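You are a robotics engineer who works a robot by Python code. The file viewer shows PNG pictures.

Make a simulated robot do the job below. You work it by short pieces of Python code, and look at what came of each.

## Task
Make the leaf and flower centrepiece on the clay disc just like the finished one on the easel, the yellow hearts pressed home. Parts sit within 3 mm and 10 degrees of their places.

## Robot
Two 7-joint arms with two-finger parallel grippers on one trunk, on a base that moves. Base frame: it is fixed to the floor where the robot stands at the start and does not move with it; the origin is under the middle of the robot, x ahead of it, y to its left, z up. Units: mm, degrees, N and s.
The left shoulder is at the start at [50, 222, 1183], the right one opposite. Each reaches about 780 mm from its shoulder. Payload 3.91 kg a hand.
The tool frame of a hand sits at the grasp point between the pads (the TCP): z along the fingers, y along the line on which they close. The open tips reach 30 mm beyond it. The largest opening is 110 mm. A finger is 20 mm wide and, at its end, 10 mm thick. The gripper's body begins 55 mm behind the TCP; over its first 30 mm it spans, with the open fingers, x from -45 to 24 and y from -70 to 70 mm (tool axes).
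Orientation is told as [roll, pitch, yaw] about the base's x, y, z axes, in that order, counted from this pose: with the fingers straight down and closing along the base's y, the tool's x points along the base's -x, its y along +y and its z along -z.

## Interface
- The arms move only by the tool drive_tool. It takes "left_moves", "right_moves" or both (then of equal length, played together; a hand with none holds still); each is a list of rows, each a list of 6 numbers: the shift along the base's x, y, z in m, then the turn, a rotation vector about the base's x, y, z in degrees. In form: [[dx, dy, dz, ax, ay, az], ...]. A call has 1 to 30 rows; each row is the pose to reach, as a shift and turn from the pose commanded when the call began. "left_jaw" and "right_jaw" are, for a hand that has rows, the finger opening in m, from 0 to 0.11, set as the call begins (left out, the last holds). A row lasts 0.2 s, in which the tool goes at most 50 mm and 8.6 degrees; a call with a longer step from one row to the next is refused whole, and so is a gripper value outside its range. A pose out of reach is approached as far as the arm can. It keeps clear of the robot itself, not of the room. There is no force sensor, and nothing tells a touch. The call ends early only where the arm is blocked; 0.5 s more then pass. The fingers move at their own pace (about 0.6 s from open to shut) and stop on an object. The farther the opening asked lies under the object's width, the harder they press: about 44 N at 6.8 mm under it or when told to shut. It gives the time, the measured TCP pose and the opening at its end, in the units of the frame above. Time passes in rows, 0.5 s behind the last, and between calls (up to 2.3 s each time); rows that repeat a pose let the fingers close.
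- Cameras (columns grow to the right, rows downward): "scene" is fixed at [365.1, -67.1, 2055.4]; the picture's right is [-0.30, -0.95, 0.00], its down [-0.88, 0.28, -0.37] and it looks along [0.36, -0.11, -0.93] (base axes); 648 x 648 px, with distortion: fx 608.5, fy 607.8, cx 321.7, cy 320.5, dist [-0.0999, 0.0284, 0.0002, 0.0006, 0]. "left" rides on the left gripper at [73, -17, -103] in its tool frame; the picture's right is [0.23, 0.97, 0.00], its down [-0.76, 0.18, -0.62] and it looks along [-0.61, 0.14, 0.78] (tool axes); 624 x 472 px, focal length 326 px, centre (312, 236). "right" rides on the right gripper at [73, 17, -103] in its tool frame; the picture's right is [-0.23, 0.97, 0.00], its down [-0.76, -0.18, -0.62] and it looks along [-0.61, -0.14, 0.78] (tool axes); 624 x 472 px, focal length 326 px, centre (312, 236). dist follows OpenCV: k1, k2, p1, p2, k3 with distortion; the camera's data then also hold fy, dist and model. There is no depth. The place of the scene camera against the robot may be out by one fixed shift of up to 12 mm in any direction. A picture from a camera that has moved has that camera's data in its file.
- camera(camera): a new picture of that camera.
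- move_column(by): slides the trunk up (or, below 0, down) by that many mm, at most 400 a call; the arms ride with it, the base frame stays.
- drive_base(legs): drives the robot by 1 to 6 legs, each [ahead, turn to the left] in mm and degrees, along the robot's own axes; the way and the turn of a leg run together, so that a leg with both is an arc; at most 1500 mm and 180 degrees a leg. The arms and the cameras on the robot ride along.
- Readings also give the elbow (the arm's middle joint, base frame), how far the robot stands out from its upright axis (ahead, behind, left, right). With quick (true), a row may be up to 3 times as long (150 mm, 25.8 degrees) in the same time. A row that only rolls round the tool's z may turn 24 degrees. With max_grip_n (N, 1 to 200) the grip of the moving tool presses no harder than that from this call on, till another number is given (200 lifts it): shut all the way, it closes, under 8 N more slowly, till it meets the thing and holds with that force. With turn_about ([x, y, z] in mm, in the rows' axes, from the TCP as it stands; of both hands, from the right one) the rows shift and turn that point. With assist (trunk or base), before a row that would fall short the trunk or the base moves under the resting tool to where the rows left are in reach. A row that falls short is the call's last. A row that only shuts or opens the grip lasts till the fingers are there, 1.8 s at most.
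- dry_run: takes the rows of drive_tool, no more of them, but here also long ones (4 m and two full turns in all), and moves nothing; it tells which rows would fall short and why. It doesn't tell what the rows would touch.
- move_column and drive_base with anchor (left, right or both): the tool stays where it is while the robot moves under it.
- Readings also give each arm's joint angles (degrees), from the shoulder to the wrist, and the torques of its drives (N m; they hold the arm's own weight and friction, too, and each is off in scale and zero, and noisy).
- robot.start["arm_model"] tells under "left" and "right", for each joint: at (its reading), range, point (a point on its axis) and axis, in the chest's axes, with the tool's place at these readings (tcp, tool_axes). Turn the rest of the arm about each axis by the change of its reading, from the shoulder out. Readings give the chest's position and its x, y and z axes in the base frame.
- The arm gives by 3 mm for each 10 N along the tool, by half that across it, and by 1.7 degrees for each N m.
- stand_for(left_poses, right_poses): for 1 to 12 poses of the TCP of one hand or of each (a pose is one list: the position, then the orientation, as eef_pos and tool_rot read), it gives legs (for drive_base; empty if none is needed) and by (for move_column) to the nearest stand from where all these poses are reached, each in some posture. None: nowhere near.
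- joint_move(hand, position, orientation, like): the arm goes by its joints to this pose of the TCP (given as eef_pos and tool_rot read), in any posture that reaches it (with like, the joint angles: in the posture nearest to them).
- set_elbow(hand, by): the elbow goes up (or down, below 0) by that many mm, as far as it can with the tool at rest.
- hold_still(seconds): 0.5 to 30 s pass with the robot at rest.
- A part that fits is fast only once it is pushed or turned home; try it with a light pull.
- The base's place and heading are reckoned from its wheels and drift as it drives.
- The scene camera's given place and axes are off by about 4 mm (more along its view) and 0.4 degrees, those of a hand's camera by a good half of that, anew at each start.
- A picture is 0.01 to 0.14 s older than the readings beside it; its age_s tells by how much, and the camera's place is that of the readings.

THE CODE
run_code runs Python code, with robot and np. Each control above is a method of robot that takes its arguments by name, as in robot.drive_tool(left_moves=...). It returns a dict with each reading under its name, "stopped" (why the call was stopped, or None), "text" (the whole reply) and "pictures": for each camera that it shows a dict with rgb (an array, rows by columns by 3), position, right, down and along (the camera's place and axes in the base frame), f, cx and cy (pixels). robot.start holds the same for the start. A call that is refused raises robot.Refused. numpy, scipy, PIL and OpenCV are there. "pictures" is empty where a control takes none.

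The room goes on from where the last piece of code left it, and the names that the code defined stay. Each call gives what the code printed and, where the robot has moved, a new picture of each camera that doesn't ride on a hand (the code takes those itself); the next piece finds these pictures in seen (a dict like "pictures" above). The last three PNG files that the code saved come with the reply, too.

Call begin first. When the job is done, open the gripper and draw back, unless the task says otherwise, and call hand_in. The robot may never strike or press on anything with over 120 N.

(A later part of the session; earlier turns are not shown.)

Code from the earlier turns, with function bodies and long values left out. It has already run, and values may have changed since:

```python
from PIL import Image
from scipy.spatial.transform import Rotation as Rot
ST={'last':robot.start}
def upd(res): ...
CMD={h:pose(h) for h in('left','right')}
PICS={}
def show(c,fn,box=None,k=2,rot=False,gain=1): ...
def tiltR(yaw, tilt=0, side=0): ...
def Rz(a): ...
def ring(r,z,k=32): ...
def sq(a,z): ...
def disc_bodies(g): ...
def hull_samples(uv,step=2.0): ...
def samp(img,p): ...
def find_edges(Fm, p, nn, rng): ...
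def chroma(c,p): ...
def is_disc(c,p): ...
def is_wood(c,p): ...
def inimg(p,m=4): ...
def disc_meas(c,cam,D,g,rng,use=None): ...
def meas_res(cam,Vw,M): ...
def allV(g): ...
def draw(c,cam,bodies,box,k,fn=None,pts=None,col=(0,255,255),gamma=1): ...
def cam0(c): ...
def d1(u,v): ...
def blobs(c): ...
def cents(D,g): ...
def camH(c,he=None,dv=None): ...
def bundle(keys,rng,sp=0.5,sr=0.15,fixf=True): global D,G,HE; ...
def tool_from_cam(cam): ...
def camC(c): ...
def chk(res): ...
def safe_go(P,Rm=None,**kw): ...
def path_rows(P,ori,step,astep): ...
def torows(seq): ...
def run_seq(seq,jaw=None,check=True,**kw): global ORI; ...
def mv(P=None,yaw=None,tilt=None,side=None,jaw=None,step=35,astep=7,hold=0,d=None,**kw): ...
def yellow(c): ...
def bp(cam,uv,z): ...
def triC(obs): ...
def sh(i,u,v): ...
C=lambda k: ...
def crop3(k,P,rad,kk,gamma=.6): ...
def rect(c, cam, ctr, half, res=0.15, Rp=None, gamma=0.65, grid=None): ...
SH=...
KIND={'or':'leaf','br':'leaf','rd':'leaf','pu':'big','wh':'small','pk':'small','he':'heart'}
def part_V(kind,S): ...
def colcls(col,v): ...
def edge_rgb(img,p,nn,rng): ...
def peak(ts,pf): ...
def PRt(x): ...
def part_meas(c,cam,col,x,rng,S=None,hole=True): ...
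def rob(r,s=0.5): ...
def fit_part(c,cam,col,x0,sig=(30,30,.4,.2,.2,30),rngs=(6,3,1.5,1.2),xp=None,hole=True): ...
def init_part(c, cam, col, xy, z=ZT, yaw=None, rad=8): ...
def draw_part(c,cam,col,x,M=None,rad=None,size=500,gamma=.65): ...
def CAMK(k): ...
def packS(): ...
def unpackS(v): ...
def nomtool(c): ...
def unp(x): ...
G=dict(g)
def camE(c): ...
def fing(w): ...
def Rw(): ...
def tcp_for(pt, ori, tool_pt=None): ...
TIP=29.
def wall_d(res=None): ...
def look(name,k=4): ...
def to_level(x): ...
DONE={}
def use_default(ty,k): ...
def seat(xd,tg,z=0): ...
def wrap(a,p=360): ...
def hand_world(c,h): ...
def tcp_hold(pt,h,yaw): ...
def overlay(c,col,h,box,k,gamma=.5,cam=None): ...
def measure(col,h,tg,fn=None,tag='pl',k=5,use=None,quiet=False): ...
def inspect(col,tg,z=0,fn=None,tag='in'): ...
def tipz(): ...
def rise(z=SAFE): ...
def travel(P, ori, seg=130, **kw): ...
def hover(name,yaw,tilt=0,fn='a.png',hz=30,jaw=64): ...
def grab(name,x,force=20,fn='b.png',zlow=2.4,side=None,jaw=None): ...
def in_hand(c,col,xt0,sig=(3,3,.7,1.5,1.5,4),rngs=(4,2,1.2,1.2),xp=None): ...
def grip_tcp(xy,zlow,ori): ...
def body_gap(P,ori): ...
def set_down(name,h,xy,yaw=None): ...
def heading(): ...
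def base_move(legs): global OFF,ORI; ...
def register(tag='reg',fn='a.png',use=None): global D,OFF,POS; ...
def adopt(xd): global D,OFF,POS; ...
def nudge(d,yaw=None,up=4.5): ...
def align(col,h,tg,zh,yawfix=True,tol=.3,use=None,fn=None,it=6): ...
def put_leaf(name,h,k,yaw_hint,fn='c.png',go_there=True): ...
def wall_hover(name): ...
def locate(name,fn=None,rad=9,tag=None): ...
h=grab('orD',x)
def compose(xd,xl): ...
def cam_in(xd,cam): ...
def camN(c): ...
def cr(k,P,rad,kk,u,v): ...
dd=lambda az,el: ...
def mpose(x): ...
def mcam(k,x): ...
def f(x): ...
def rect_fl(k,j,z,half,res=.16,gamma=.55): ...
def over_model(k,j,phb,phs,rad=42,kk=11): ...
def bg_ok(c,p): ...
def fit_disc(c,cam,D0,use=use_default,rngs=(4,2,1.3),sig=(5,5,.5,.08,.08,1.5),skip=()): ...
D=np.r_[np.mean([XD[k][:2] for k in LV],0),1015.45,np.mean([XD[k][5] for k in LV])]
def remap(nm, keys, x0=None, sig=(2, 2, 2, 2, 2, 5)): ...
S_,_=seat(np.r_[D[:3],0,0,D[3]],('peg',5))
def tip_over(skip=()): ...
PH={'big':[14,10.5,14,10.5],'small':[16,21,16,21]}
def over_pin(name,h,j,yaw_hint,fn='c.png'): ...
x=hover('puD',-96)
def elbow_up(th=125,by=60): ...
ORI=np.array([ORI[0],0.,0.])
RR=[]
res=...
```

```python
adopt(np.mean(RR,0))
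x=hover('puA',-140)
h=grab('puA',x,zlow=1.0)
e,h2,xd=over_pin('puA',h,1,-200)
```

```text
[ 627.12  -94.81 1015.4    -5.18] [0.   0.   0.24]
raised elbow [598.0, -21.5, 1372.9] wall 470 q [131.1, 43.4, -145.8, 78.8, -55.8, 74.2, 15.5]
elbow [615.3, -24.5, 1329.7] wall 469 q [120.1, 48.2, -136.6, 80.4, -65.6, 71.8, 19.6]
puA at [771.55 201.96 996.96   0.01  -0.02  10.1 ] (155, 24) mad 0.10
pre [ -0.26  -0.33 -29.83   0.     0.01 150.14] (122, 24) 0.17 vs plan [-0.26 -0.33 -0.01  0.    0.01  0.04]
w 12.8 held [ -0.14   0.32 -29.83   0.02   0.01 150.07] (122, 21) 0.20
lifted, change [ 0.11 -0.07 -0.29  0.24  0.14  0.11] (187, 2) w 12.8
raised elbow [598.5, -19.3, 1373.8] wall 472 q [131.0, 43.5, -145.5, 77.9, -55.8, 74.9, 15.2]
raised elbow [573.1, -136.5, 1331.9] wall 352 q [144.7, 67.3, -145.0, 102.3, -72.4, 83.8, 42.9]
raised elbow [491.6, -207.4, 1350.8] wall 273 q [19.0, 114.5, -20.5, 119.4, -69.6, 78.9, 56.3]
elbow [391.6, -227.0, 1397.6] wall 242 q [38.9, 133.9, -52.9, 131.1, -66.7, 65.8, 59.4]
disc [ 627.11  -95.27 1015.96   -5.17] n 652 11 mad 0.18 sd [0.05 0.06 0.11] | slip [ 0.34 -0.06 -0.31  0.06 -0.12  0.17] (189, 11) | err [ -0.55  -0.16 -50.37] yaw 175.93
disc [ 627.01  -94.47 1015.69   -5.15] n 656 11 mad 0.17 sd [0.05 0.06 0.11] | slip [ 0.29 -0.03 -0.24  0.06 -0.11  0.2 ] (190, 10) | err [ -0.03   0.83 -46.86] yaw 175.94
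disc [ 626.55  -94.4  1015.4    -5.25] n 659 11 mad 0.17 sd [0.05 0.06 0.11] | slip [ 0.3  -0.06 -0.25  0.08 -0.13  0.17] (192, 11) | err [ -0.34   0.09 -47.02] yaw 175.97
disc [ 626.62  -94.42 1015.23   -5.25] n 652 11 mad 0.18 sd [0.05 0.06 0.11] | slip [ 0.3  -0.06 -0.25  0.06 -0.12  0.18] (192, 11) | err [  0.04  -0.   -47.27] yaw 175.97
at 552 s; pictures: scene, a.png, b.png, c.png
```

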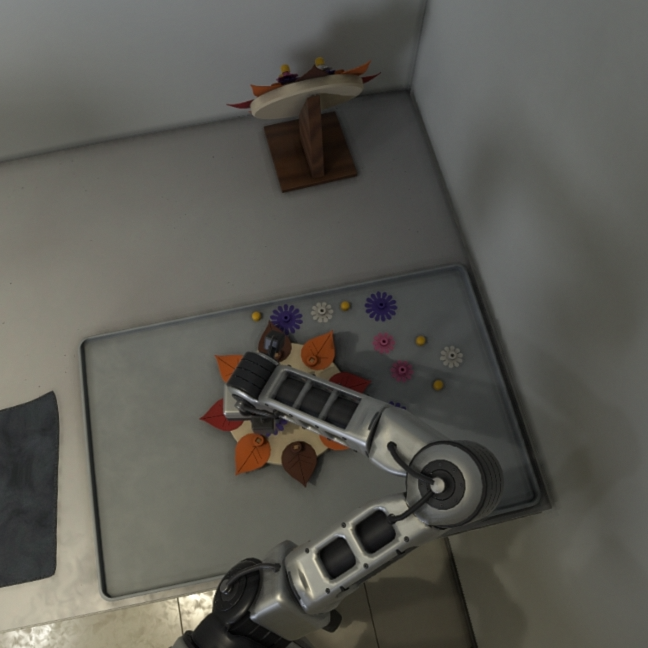

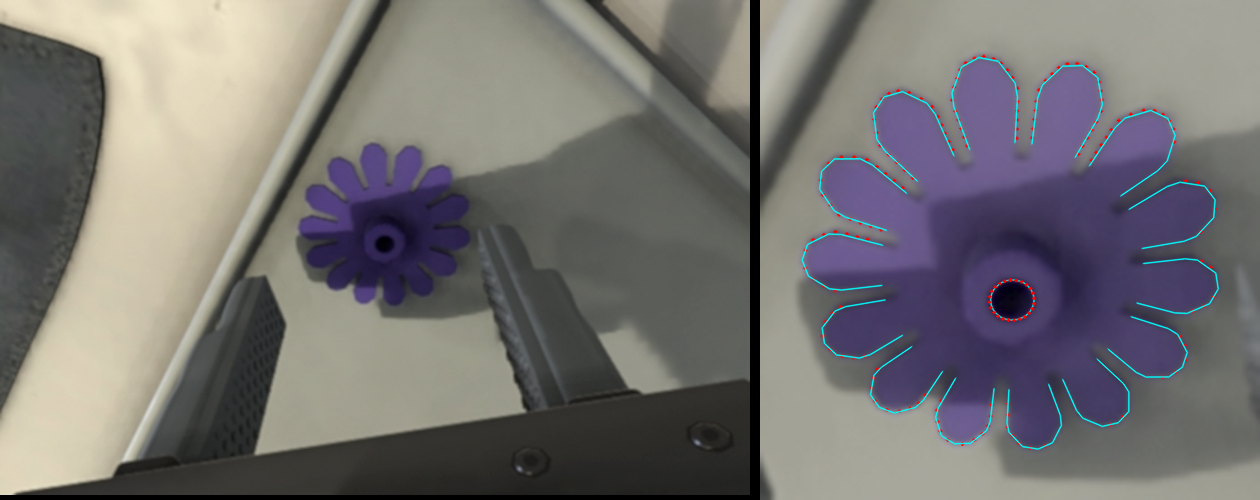

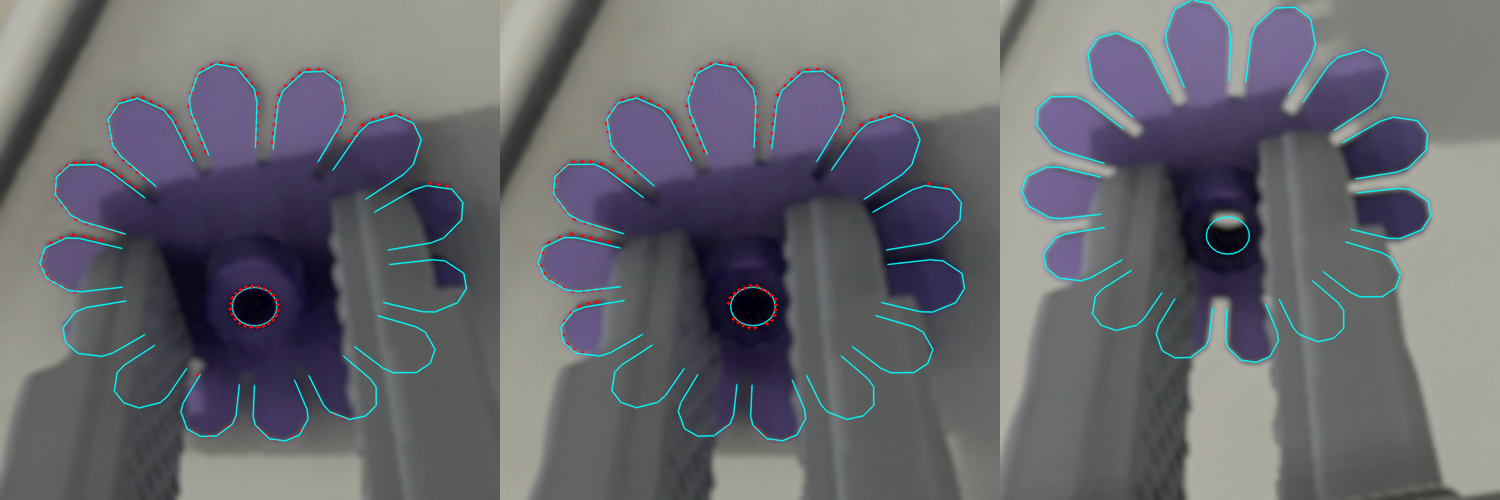

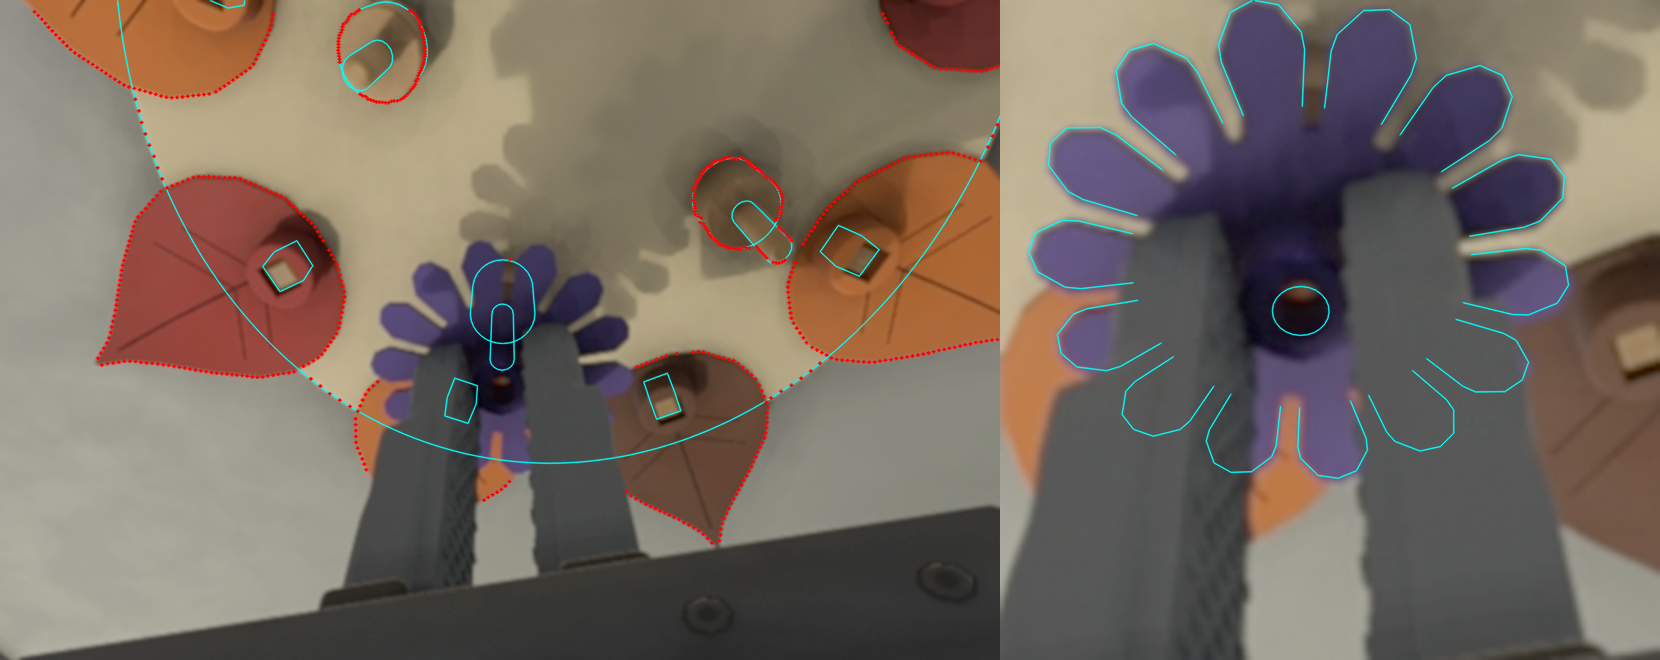

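```python
def slide_on(name,h,j,e,h2,zseat,steps,fn='c.png'):
    col=name[:2];kind=KIND[col];tg=('pin',j)
    for z in steps+[zseat+0.3]:
        mv(d=[0,0,e[2]+z],step=1.5 if z>35 else 2.5)
        e,ey,h3,xd=measure(col,h,tg,fn=fn)
        if e[2]<-z-(1.3 if z>zseat+1 else 2.) or abs(h3[2]-h2[2])>1.0: raise RuntimeError('not sliding on')
    mv(jaw=21,hold=2);DONE.setdefault(tg,[]).append(name)
    mv(d=[0,0,55-zseat],step=6);mv(d=[0,0,15],jaw=90,hold=2);look('q0')
    S0=Rz(45+90*j)@[G['rn'],0,zseat];yaw=ORI[0]+h[5]-xd[5]
    mv(yaw=ORI[0]+(50 if ORI[0]<-140 else -50));look('q1')
    x,cds,Ms=remap(name,['q0','q1'],np.r_[S0,0,0,yaw])
    print(name,'off',x[:3]-S0,'z',x[2],'tilt',x[3:5],'phase %.1f'%(x[5]%(360/SH[kind]['N'])),[len(m) for m in Ms.values()])
    S2=Image.new('RGB',(1660,660));S2.paste(show(PICS['q1'],None,(62,0,562,330),2,gain=1.2),(0,0));S2.paste(draw_part(PICS['q1'],cds['q1'],col,x,Ms['q1'],size=660),(1000,0));S2.save(fn)
slide_on('puA',h,1,e,h2,16.7,[38.5,28])
```

```text
disc [ 626.25  -93.96 1015.52   -5.13] n 699 11 mad 0.18 sd [0.05 0.05 0.1 ] | slip [ 0.28 -0.05 -0.25 -0.01 -0.13  0.2 ] (190, 9) | err [ -0.08   0.3  -38.42] yaw 175.93
disc [ 626.25  -94.23 1015.13   -5.25] n 724 11 mad 0.19 sd [0.04 0.05 0.09] | slip [ 0.2  -0.05 -0.14  0.04 -0.13  0.16] (194, 0) | err [ -0.1    0.24 -28.12] yaw 175.93
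disc [ 626.2   -94.37 1014.56   -5.16] n 757 11 mad 0.20 sd [0.04 0.05 0.08] | slip [ 0.11  0.01  0.02 -0.01 -0.12  0.16] (195, 0) | err [ -0.19   0.14 -17.72] yaw 175.91
puA off [-0.07 -0.18  0.38] z 17.07939150017665 tilt [0.47 0.33] phase 10.4 [170, 178]
at 561 s; pictures: scene, c.png
```

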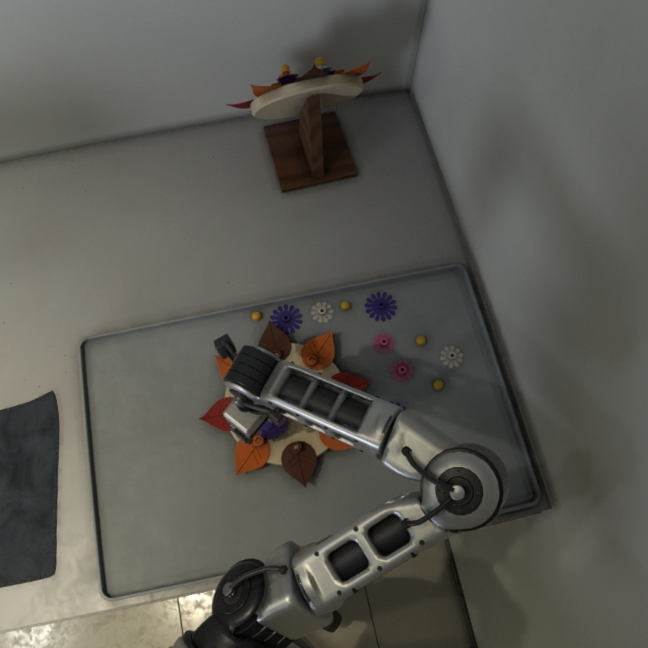

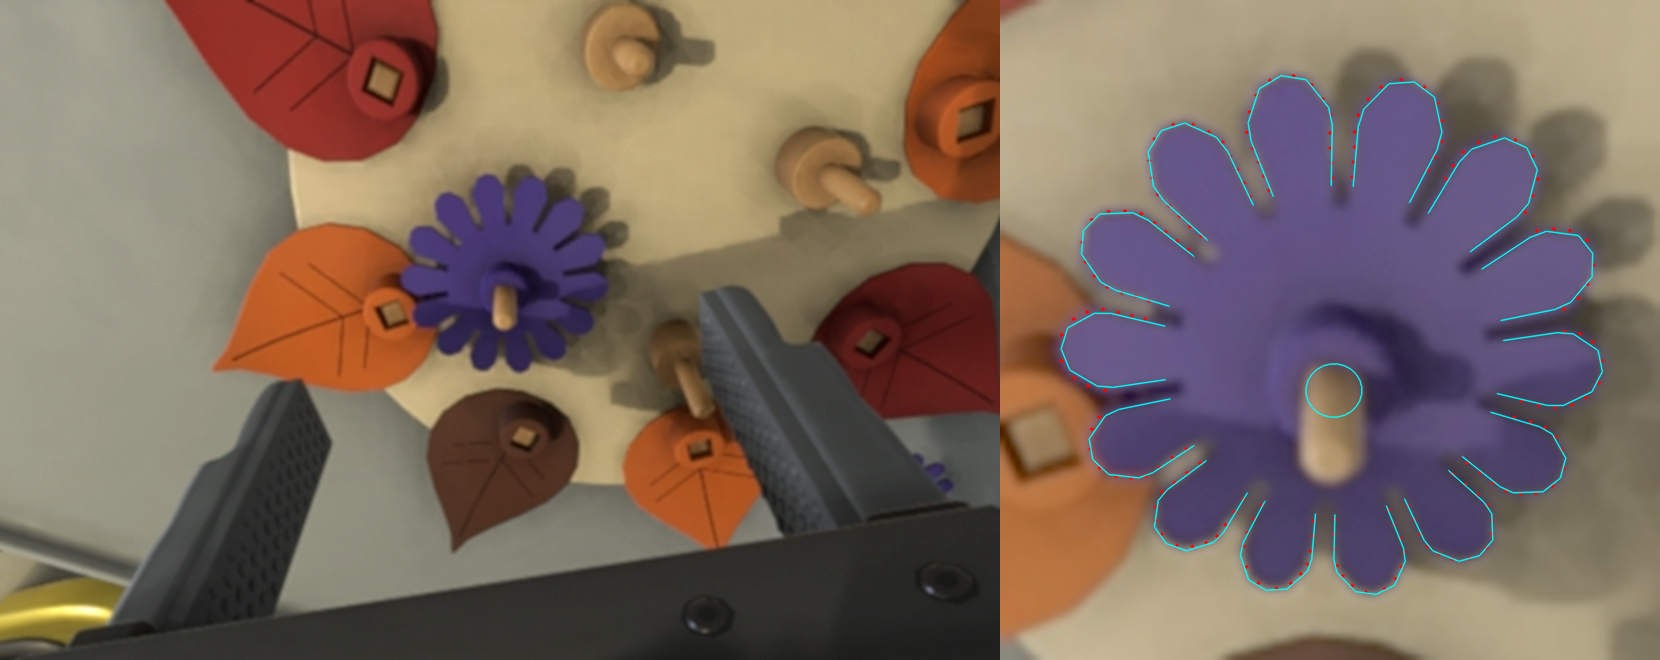

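```python
rise(1120);elbow_up()
base_move([[0,-18]])
RR=[]
for P,yw in(([610,-100,1135],-140),([620,-90,1125],-200)):
    res=travel(P,[yw,0,0],jaw=110);RR.append(register(fn=None))
adopt(np.mean(RR,0))
x=hover('puB',-235)
```

```text
None [152.9, 154.8, 21.9] [154.4, 158.2, 1236.1] tcp [ 510.1 -184.9 1149.3] [-0.2, 0.0, -164.1] [-164.05    0.      0.  ] elbow [244.5, -290.5, 1378.0] wall 163 q [47.5, 132.9, -46.1, 127.7, -62.1, 80.9, 9.4]
raised elbow [386.4, -275.3, 1374.5] wall 194 q [5.9, 117.9, -7.1, 115.2, -64.3, 78.2, 1.2]
disc [ 627.83  -93.01 1015.16    0.02   -0.02   -4.96] 859 13 0.15847119535768445 [0.06 0.05 0.13 0.06 0.06 0.03] was [ 627.12  -94.81 1015.4    -5.18]
disc [ 627.02  -93.32 1015.63    0.02    0.     -5.13] 882 13 0.15489594333596257 [0.06 0.05 0.12 0.06 0.06 0.03] was [ 627.12  -94.81 1015.4    -5.18]
[ 627.42  -93.16 1015.4    -5.04] [0.   0.   0.01]
elbow [514.8, -171.7, 1359.7] wall 311 q [-48.7, 132.6, 9.3, 66.9, -41.7, 64.1, 64.8]
puB at [ 781.98 -138.07  996.91   -0.06   -0.02   11.  ] (148, 24) mad 0.14
at 573 s; pictures: scene, a.png
```

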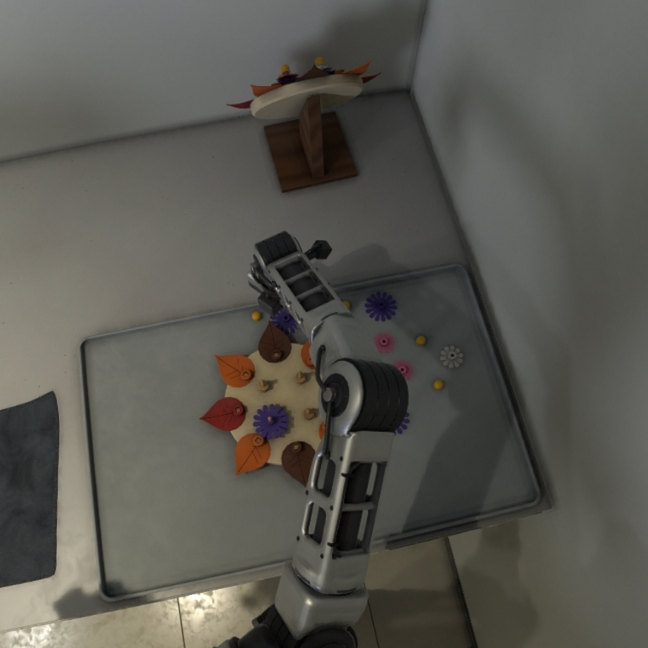

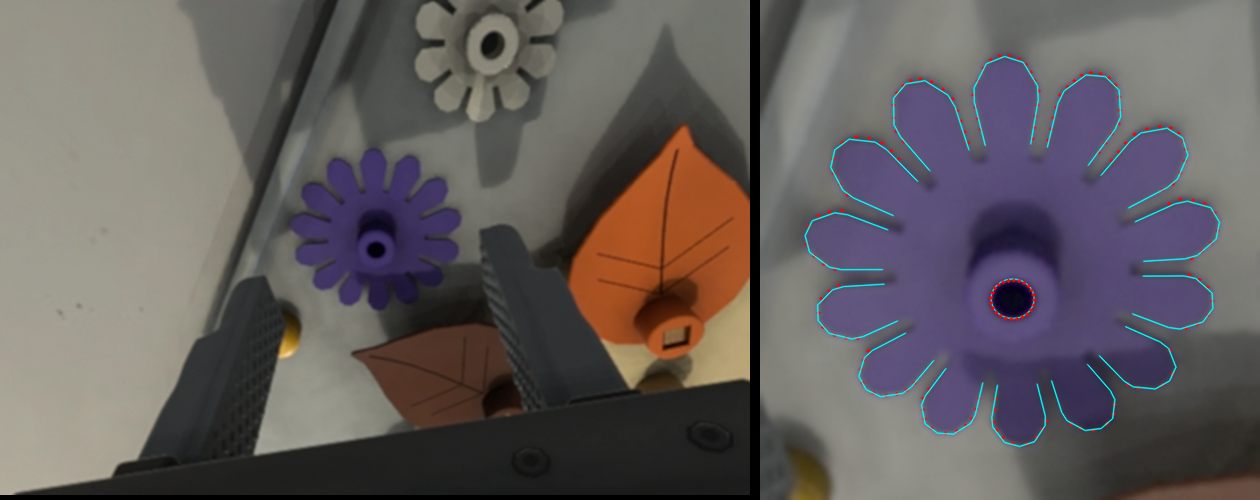

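```python
mv(jaw=22,hold=2)
h=grab('puB',x,zlow=1.0,side=[-2,-13])
e,h2,xd=over_pin('puB',h,0,-250)
slide_on('puB',h,0,e,h2,17.0,[38.5,28])
```

```text
pre [  0.36   0.2  -29.85   0.02   0.03 245.96] (57, 24) 0.25 vs plan [ 0.36  0.2  -0.01  0.02  0.03 -0.03]
w 13.1 held [  0.38   0.24 -29.85   0.03   0.04 246.02] (73, 24) 0.18
lifted, change [0.01 0.07 0.   0.24 0.12 0.11] (187, 20) w 13.1
elbow [448.5, -200.6, 1420.1] wall 275 q [-20.6, 133.0, 1.0, 105.6, -52.8, 60.2, 118.5]
disc [ 627.87  -93.36 1015.51   -4.97] n 778 10 mad 0.18 sd [0.05 0.05 0.1 ] | slip [-0.03  0.03  0.1  -0.02 -0.02  0.07] (190, 18) | err [  0.26  -0.25 -50.63] yaw 56.72
disc [ 627.94  -93.36 1015.39   -5.02] n 801 10 mad 0.18 sd [0.05 0.05 0.1 ] | slip [-0.    0.03  0.03 -0.05 -0.03  0.08] (189, 18) | err [  0.26   0.4  -46.86] yaw 56.73
disc [ 627.36  -93.29 1015.44   -5.06] n 793 10 mad 0.18 sd [0.05 0.05 0.1 ] | slip [ 0.    0.02  0.01 -0.04 -0.04  0.06] (190, 18) | err [ -0.68   0.17 -46.96] yaw 56.71
disc [ 627.85  -93.14 1015.26   -5.06] n 795 10 mad 0.19 sd [0.05 0.05 0.1 ] | slip [-0.03  0.04  0.07 -0.04 -0.02  0.1 ] (189, 18) | err [  0.45  -0.01 -47.13] yaw 56.71
disc [ 627.46  -92.93 1015.18   -5.03] n 839 10 mad 0.19 sd [0.04 0.04 0.09] | slip [-0.06  0.03  0.09 -0.08 -0.04  0.03] (189, 16) | err [  0.2    0.13 -38.72] yaw 56.70
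disc [ 627.44  -93.07 1015.     -5.01] n 852 10 mad 0.21 sd [0.04 0.04 0.08] | slip [-0.12 -0.02  0.09 -0.03 -0.02 -0.04] (185, 5) | err [ -0.08   0.18 -28.16] yaw 56.72
disc [ 627.27  -93.27 1014.48   -4.96] n 885 10 mad 0.22 sd [0.04 0.04 0.07] | slip [-0.18 -0.01  0.18  0.02  0.02 -0.01] (189, 5) | err [ -0.1    0.1  -17.59] yaw 56.70
puB off [0.36 0.03 0.43] z 17.429871832169756 tilt [ 0.28 -0.12] phase 14.0 [165, 170]
at 600 s; pictures: scene, b.png, c.png
```

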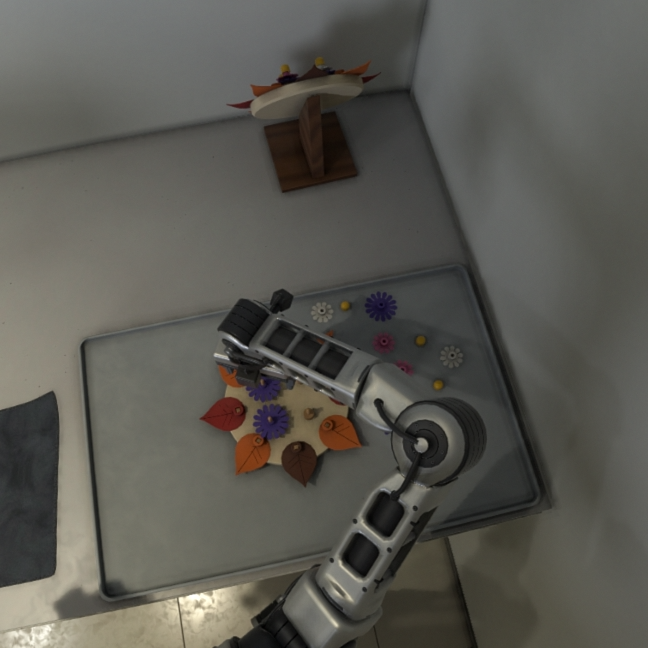

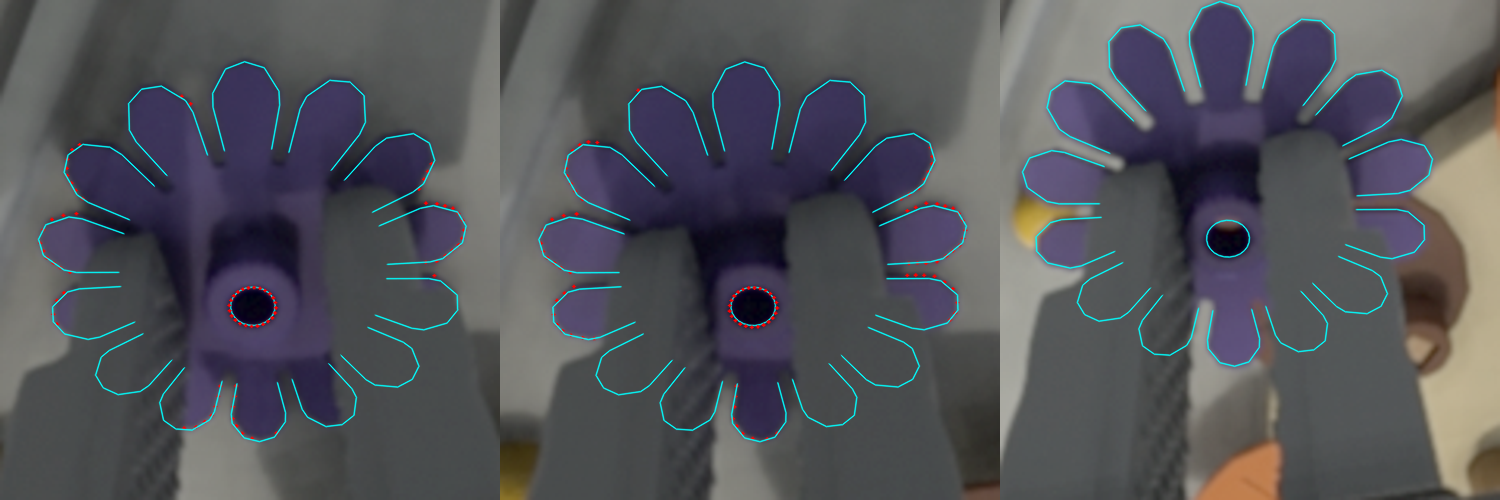

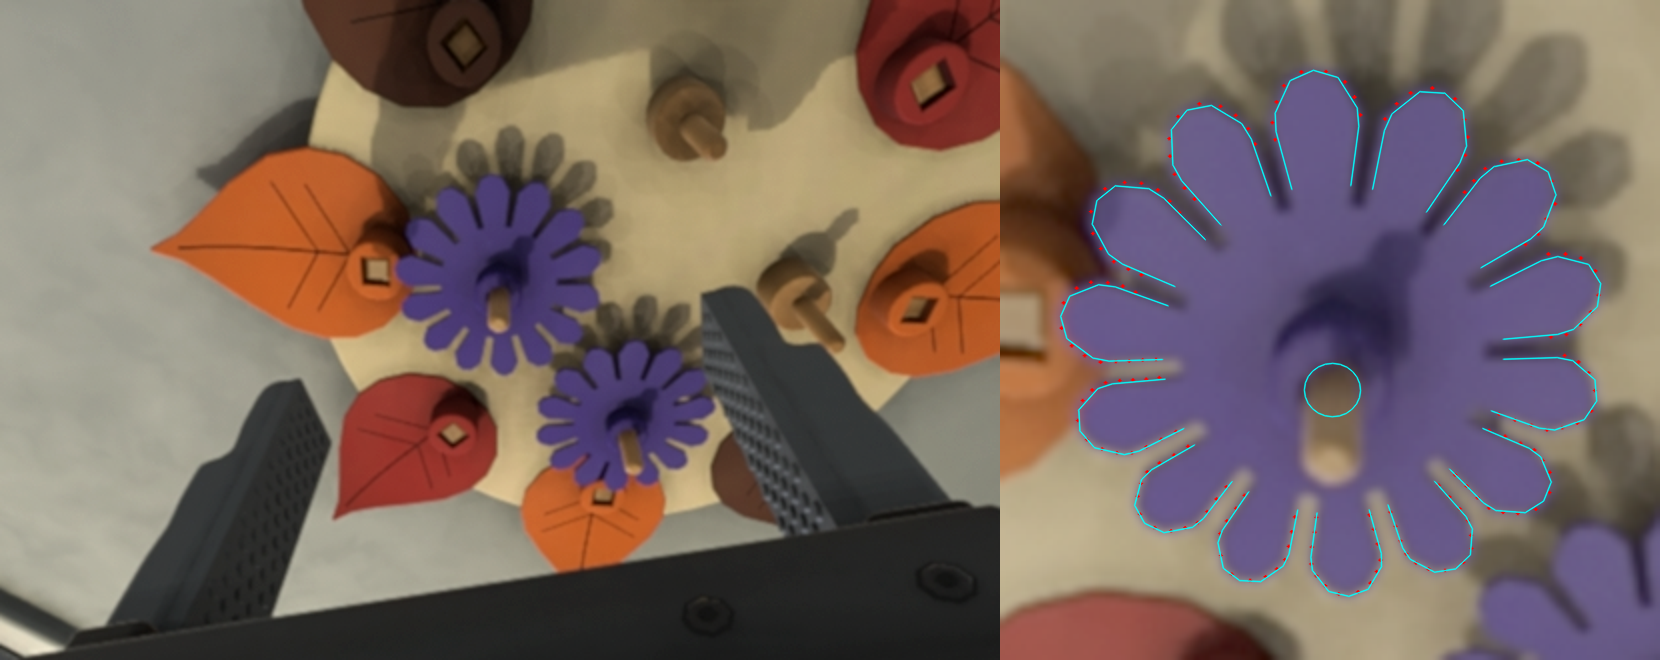

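```python
x=hover('puC',-96)
h=grab('puC',x,zlow=1.0)
e,h2,xd=over_pin('puC',h,3,-70)
slide_on('puC',h,3,e,h2,17.2,[38.5,28])
```

```text
raised elbow [507.7, -176.8, 1366.1] wall 305 q [-44.7, 134.4, -28.7, 46.5, -6.5, 73.8, -112.0]
elbow [516.7, -181.8, 1342.5] wall 301 q [-50.8, 131.7, -24.6, 48.8, -6.8, 66.6, -111.7]
puC at [ 752.82 -313.59  996.65   -0.04   -0.01   15.78] (95, 24) mad 0.10
pre [ -0.13   0.61 -29.98   0.03  -0.02 111.86] (94, 24) 0.17 vs plan [-0.13  0.61 -0.01  0.03 -0.02  0.07]
w 13.0 held [ -0.25   0.19 -29.98  -0.    -0.02 112.37] (93, 20) 0.15
lifted, change [-0.1  -0.1   0.17 -0.38  0.05 -0.16] (148, 13) w 12.7
elbow [419.1, -210.0, 1429.5] wall 262 q [-12.5, 133.9, -14.2, 104.2, -48.4, 57.9, -75.9]
disc [ 627.56  -92.85 1015.37   -4.98] n 876 10 mad 0.23 sd [0.05 0.04 0.09] | slip [-0.25 -0.    0.54 -0.08 -0.05 -0.09] (195, 19) | err [  0.32   0.55 -51.05] yaw -81.00
disc [ 627.89  -92.45 1015.58   -4.93] n 887 10 mad 0.24 sd [0.04 0.04 0.09] | slip [-0.24 -0.02  0.48 -0.04 -0.03 -0.1 ] (195, 19) | err [  0.12   0.51 -46.33] yaw -80.97
disc [ 627.61  -92.6  1015.16   -4.97] n 888 10 mad 0.24 sd [0.04 0.04 0.09] | slip [-0.24 -0.01  0.47 -0.03  0.   -0.1 ] (195, 19) | err [  0.04  -0.16 -46.8 ] yaw -80.99
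disc [ 627.48  -92.7  1014.88   -4.98] n 924 10 mad 0.26 sd [0.04 0.04 0.08] | slip [-0.25  0.01  0.49 -0.02 -0.02 -0.05] (193, 18) | err [  0.14  -0.07 -38.92] yaw -80.97
disc [ 627.54  -92.64 1015.35   -4.95] n 967 10 mad 0.28 sd [0.04 0.04 0.08] | slip [-0.22  0.02  0.4  -0.01 -0.04 -0.01] (194, 0) | err [  0.1   -0.26 -27.38] yaw -81.00
disc [ 628.08  -92.87 1014.95   -5.  ] n 1011 11 mad 0.28 sd [0.04 0.03 0.07] | slip [-0.26  0.04  0.47 -0.04 -0.03 -0.02] (191, 0) | err [ -0.04  -0.3  -17.98] yaw -80.96
puC off [0.03 0.3  0.36] z 17.564167535202248 tilt [-0.73 -0.61] phase 10.3 [152, 172]
at 631 s; pictures: scene, a.png, b.png, c.png
```

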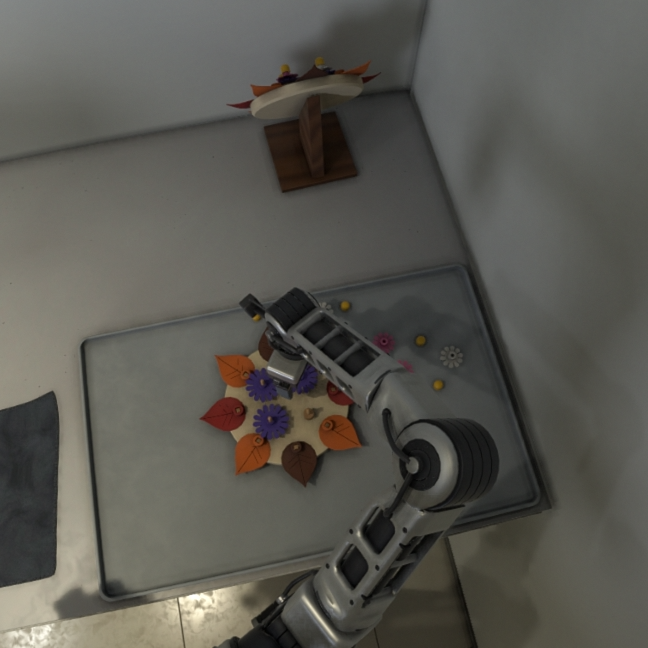

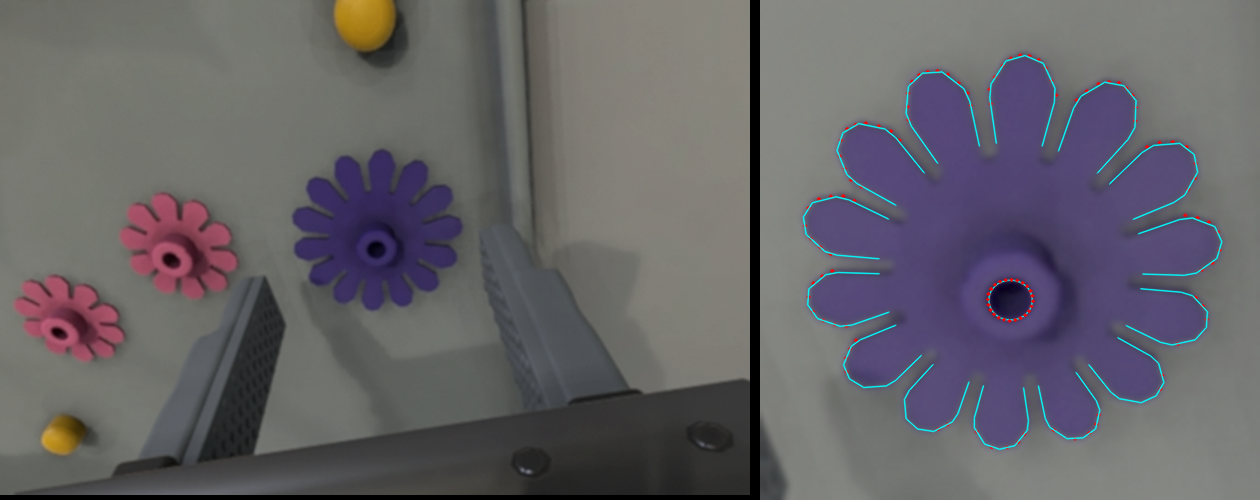

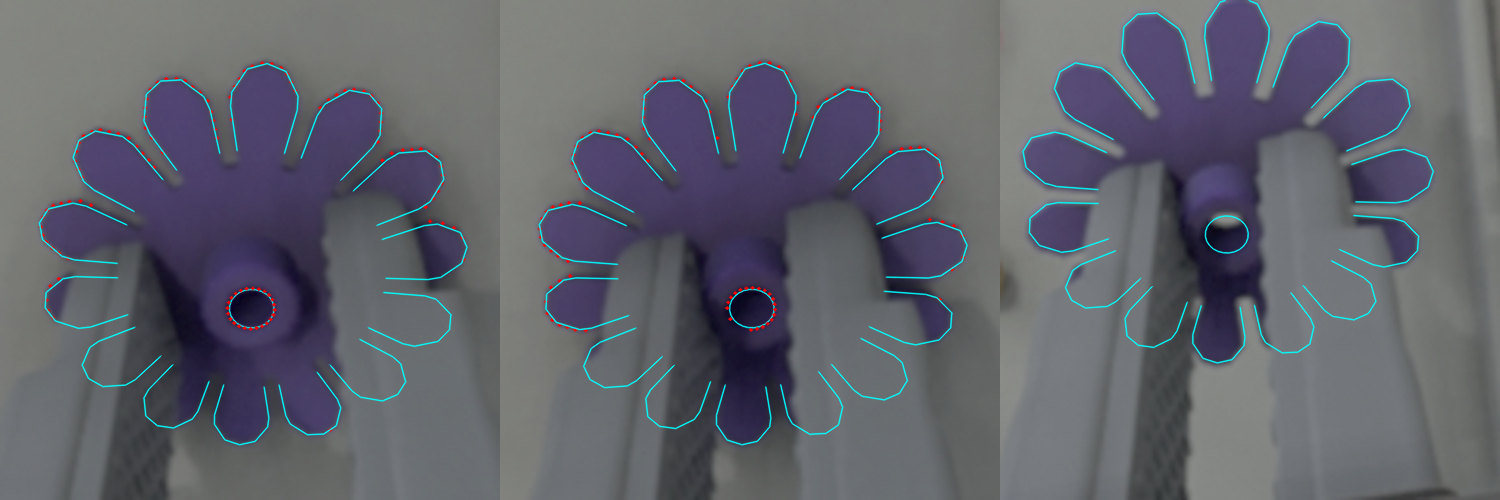

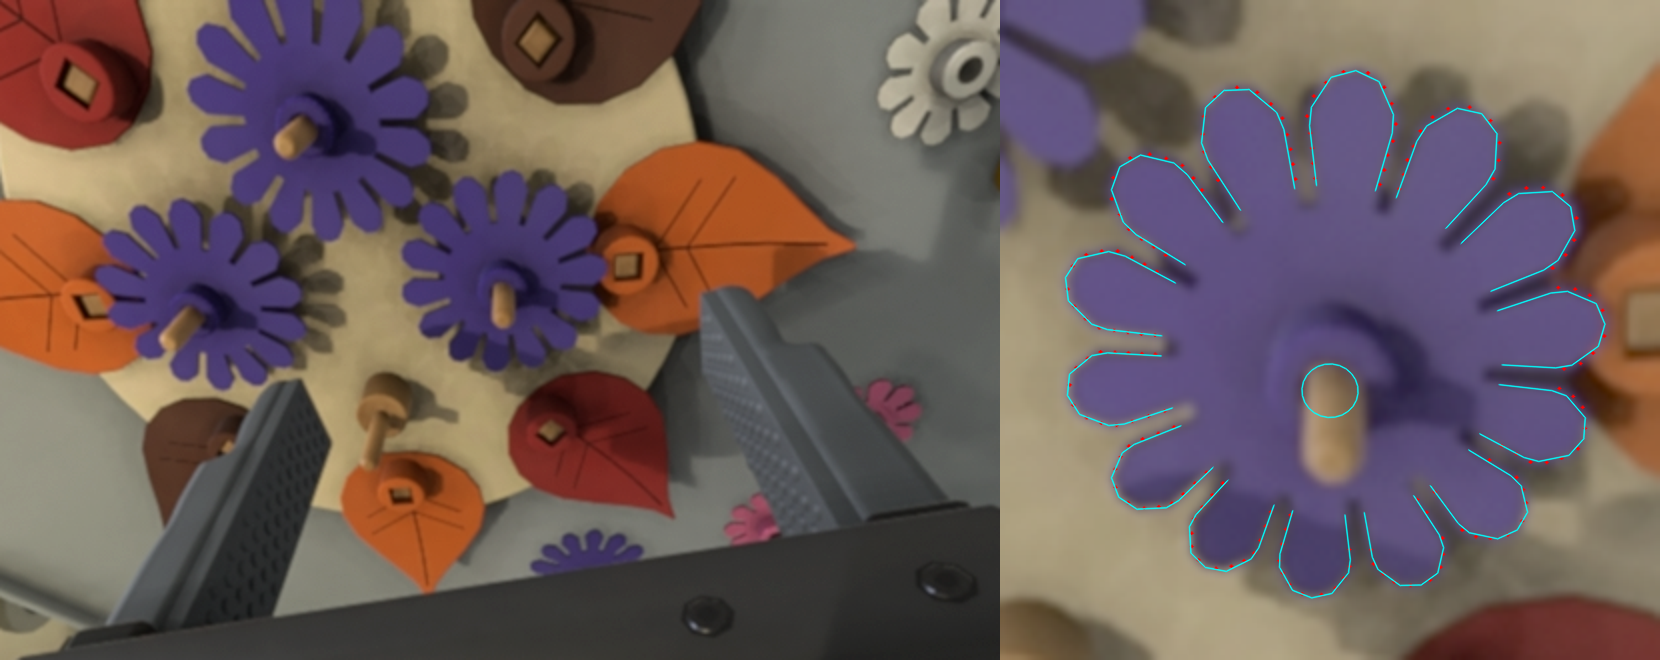

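```python
x=hover('puD',-120)
h=grab('puD',x,zlow=1.0)
e,h2,xd=over_pin('puD',h,2,-140)
slide_on('puD',h,2,e,h2,17.2,[38.5,28])
```

```text
elbow [309.6, -276.2, 1407.6] wall 185 q [24.2, 131.2, -58.7, 114.4, -60.9, 54.1, -52.9]
puD at [ 546.79 -261.19  996.56   -0.04   -0.02    9.7 ] (145, 24) mad 0.09
pre [ -0.67  -0.74 -30.03   0.04  -0.01 129.52] (130, 24) 0.17 vs plan [-0.67 -0.74 -0.02  0.04 -0.01 -0.18]
w 12.8 held [  0.35   0.21 -30.03   0.02  -0.01 129.43] (129, 15) 0.15
lifted, change [-0.07 -0.    0.15  0.05  0.1  -0.01] (185, 11) w 12.8
elbow [371.6, -240.6, 1431.2] wall 227 q [3.9, 132.4, -23.3, 119.9, -55.9, 57.6, -3.0]
disc [ 627.61  -93.36 1015.35   -5.08] n 921 11 mad 0.20 sd [0.04 0.04 0.1 ] | slip [-0.16  0.01  0.47 -0.08 -0.07 -0.03] (191, 0) | err [  0.3   -0.38 -51.24] yaw -123.35
disc [ 627.55  -93.57 1014.97   -5.  ] n 958 11 mad 0.22 sd [0.04 0.04 0.09] | slip [-0.21  0.03  0.55 -0.04 -0.07 -0.04] (189, 1) | err [  0.19  -0.02 -46.37] yaw -123.36
disc [ 627.82  -93.16 1015.5    -5.06] n 1003 10 mad 0.23 sd [0.04 0.03 0.09] | slip [-0.24  0.07  0.63 -0.08 -0.07  0.01] (191, 4) | err [ -0.27   0.51 -38.2 ] yaw -123.36
disc [ 627.41  -92.78 1015.36   -5.04] n 1084 10 mad 0.27 sd [0.04 0.03 0.08] | slip [-0.33  0.07  0.74 -0.03 -0.07 -0.  ] (191, 0) | err [ -0.41   0.42 -28.05] yaw -123.35
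disc [ 627.26  -93.42 1015.05   -5.  ] n 1143 10 mad 0.28 sd [0.04 0.03 0.07] | slip [-0.37  0.09  0.83  0.02 -0.04  0.05] (189, 0) | err [ -0.37   0.51 -18.2 ] yaw -123.34
puD off [ 0.44 -0.35  0.66] z 17.86311746782995 tilt [-0.93  0.04] phase 14.2 [165, 157]
at 656 s; pictures: scene, a.png, b.png, c.png
```

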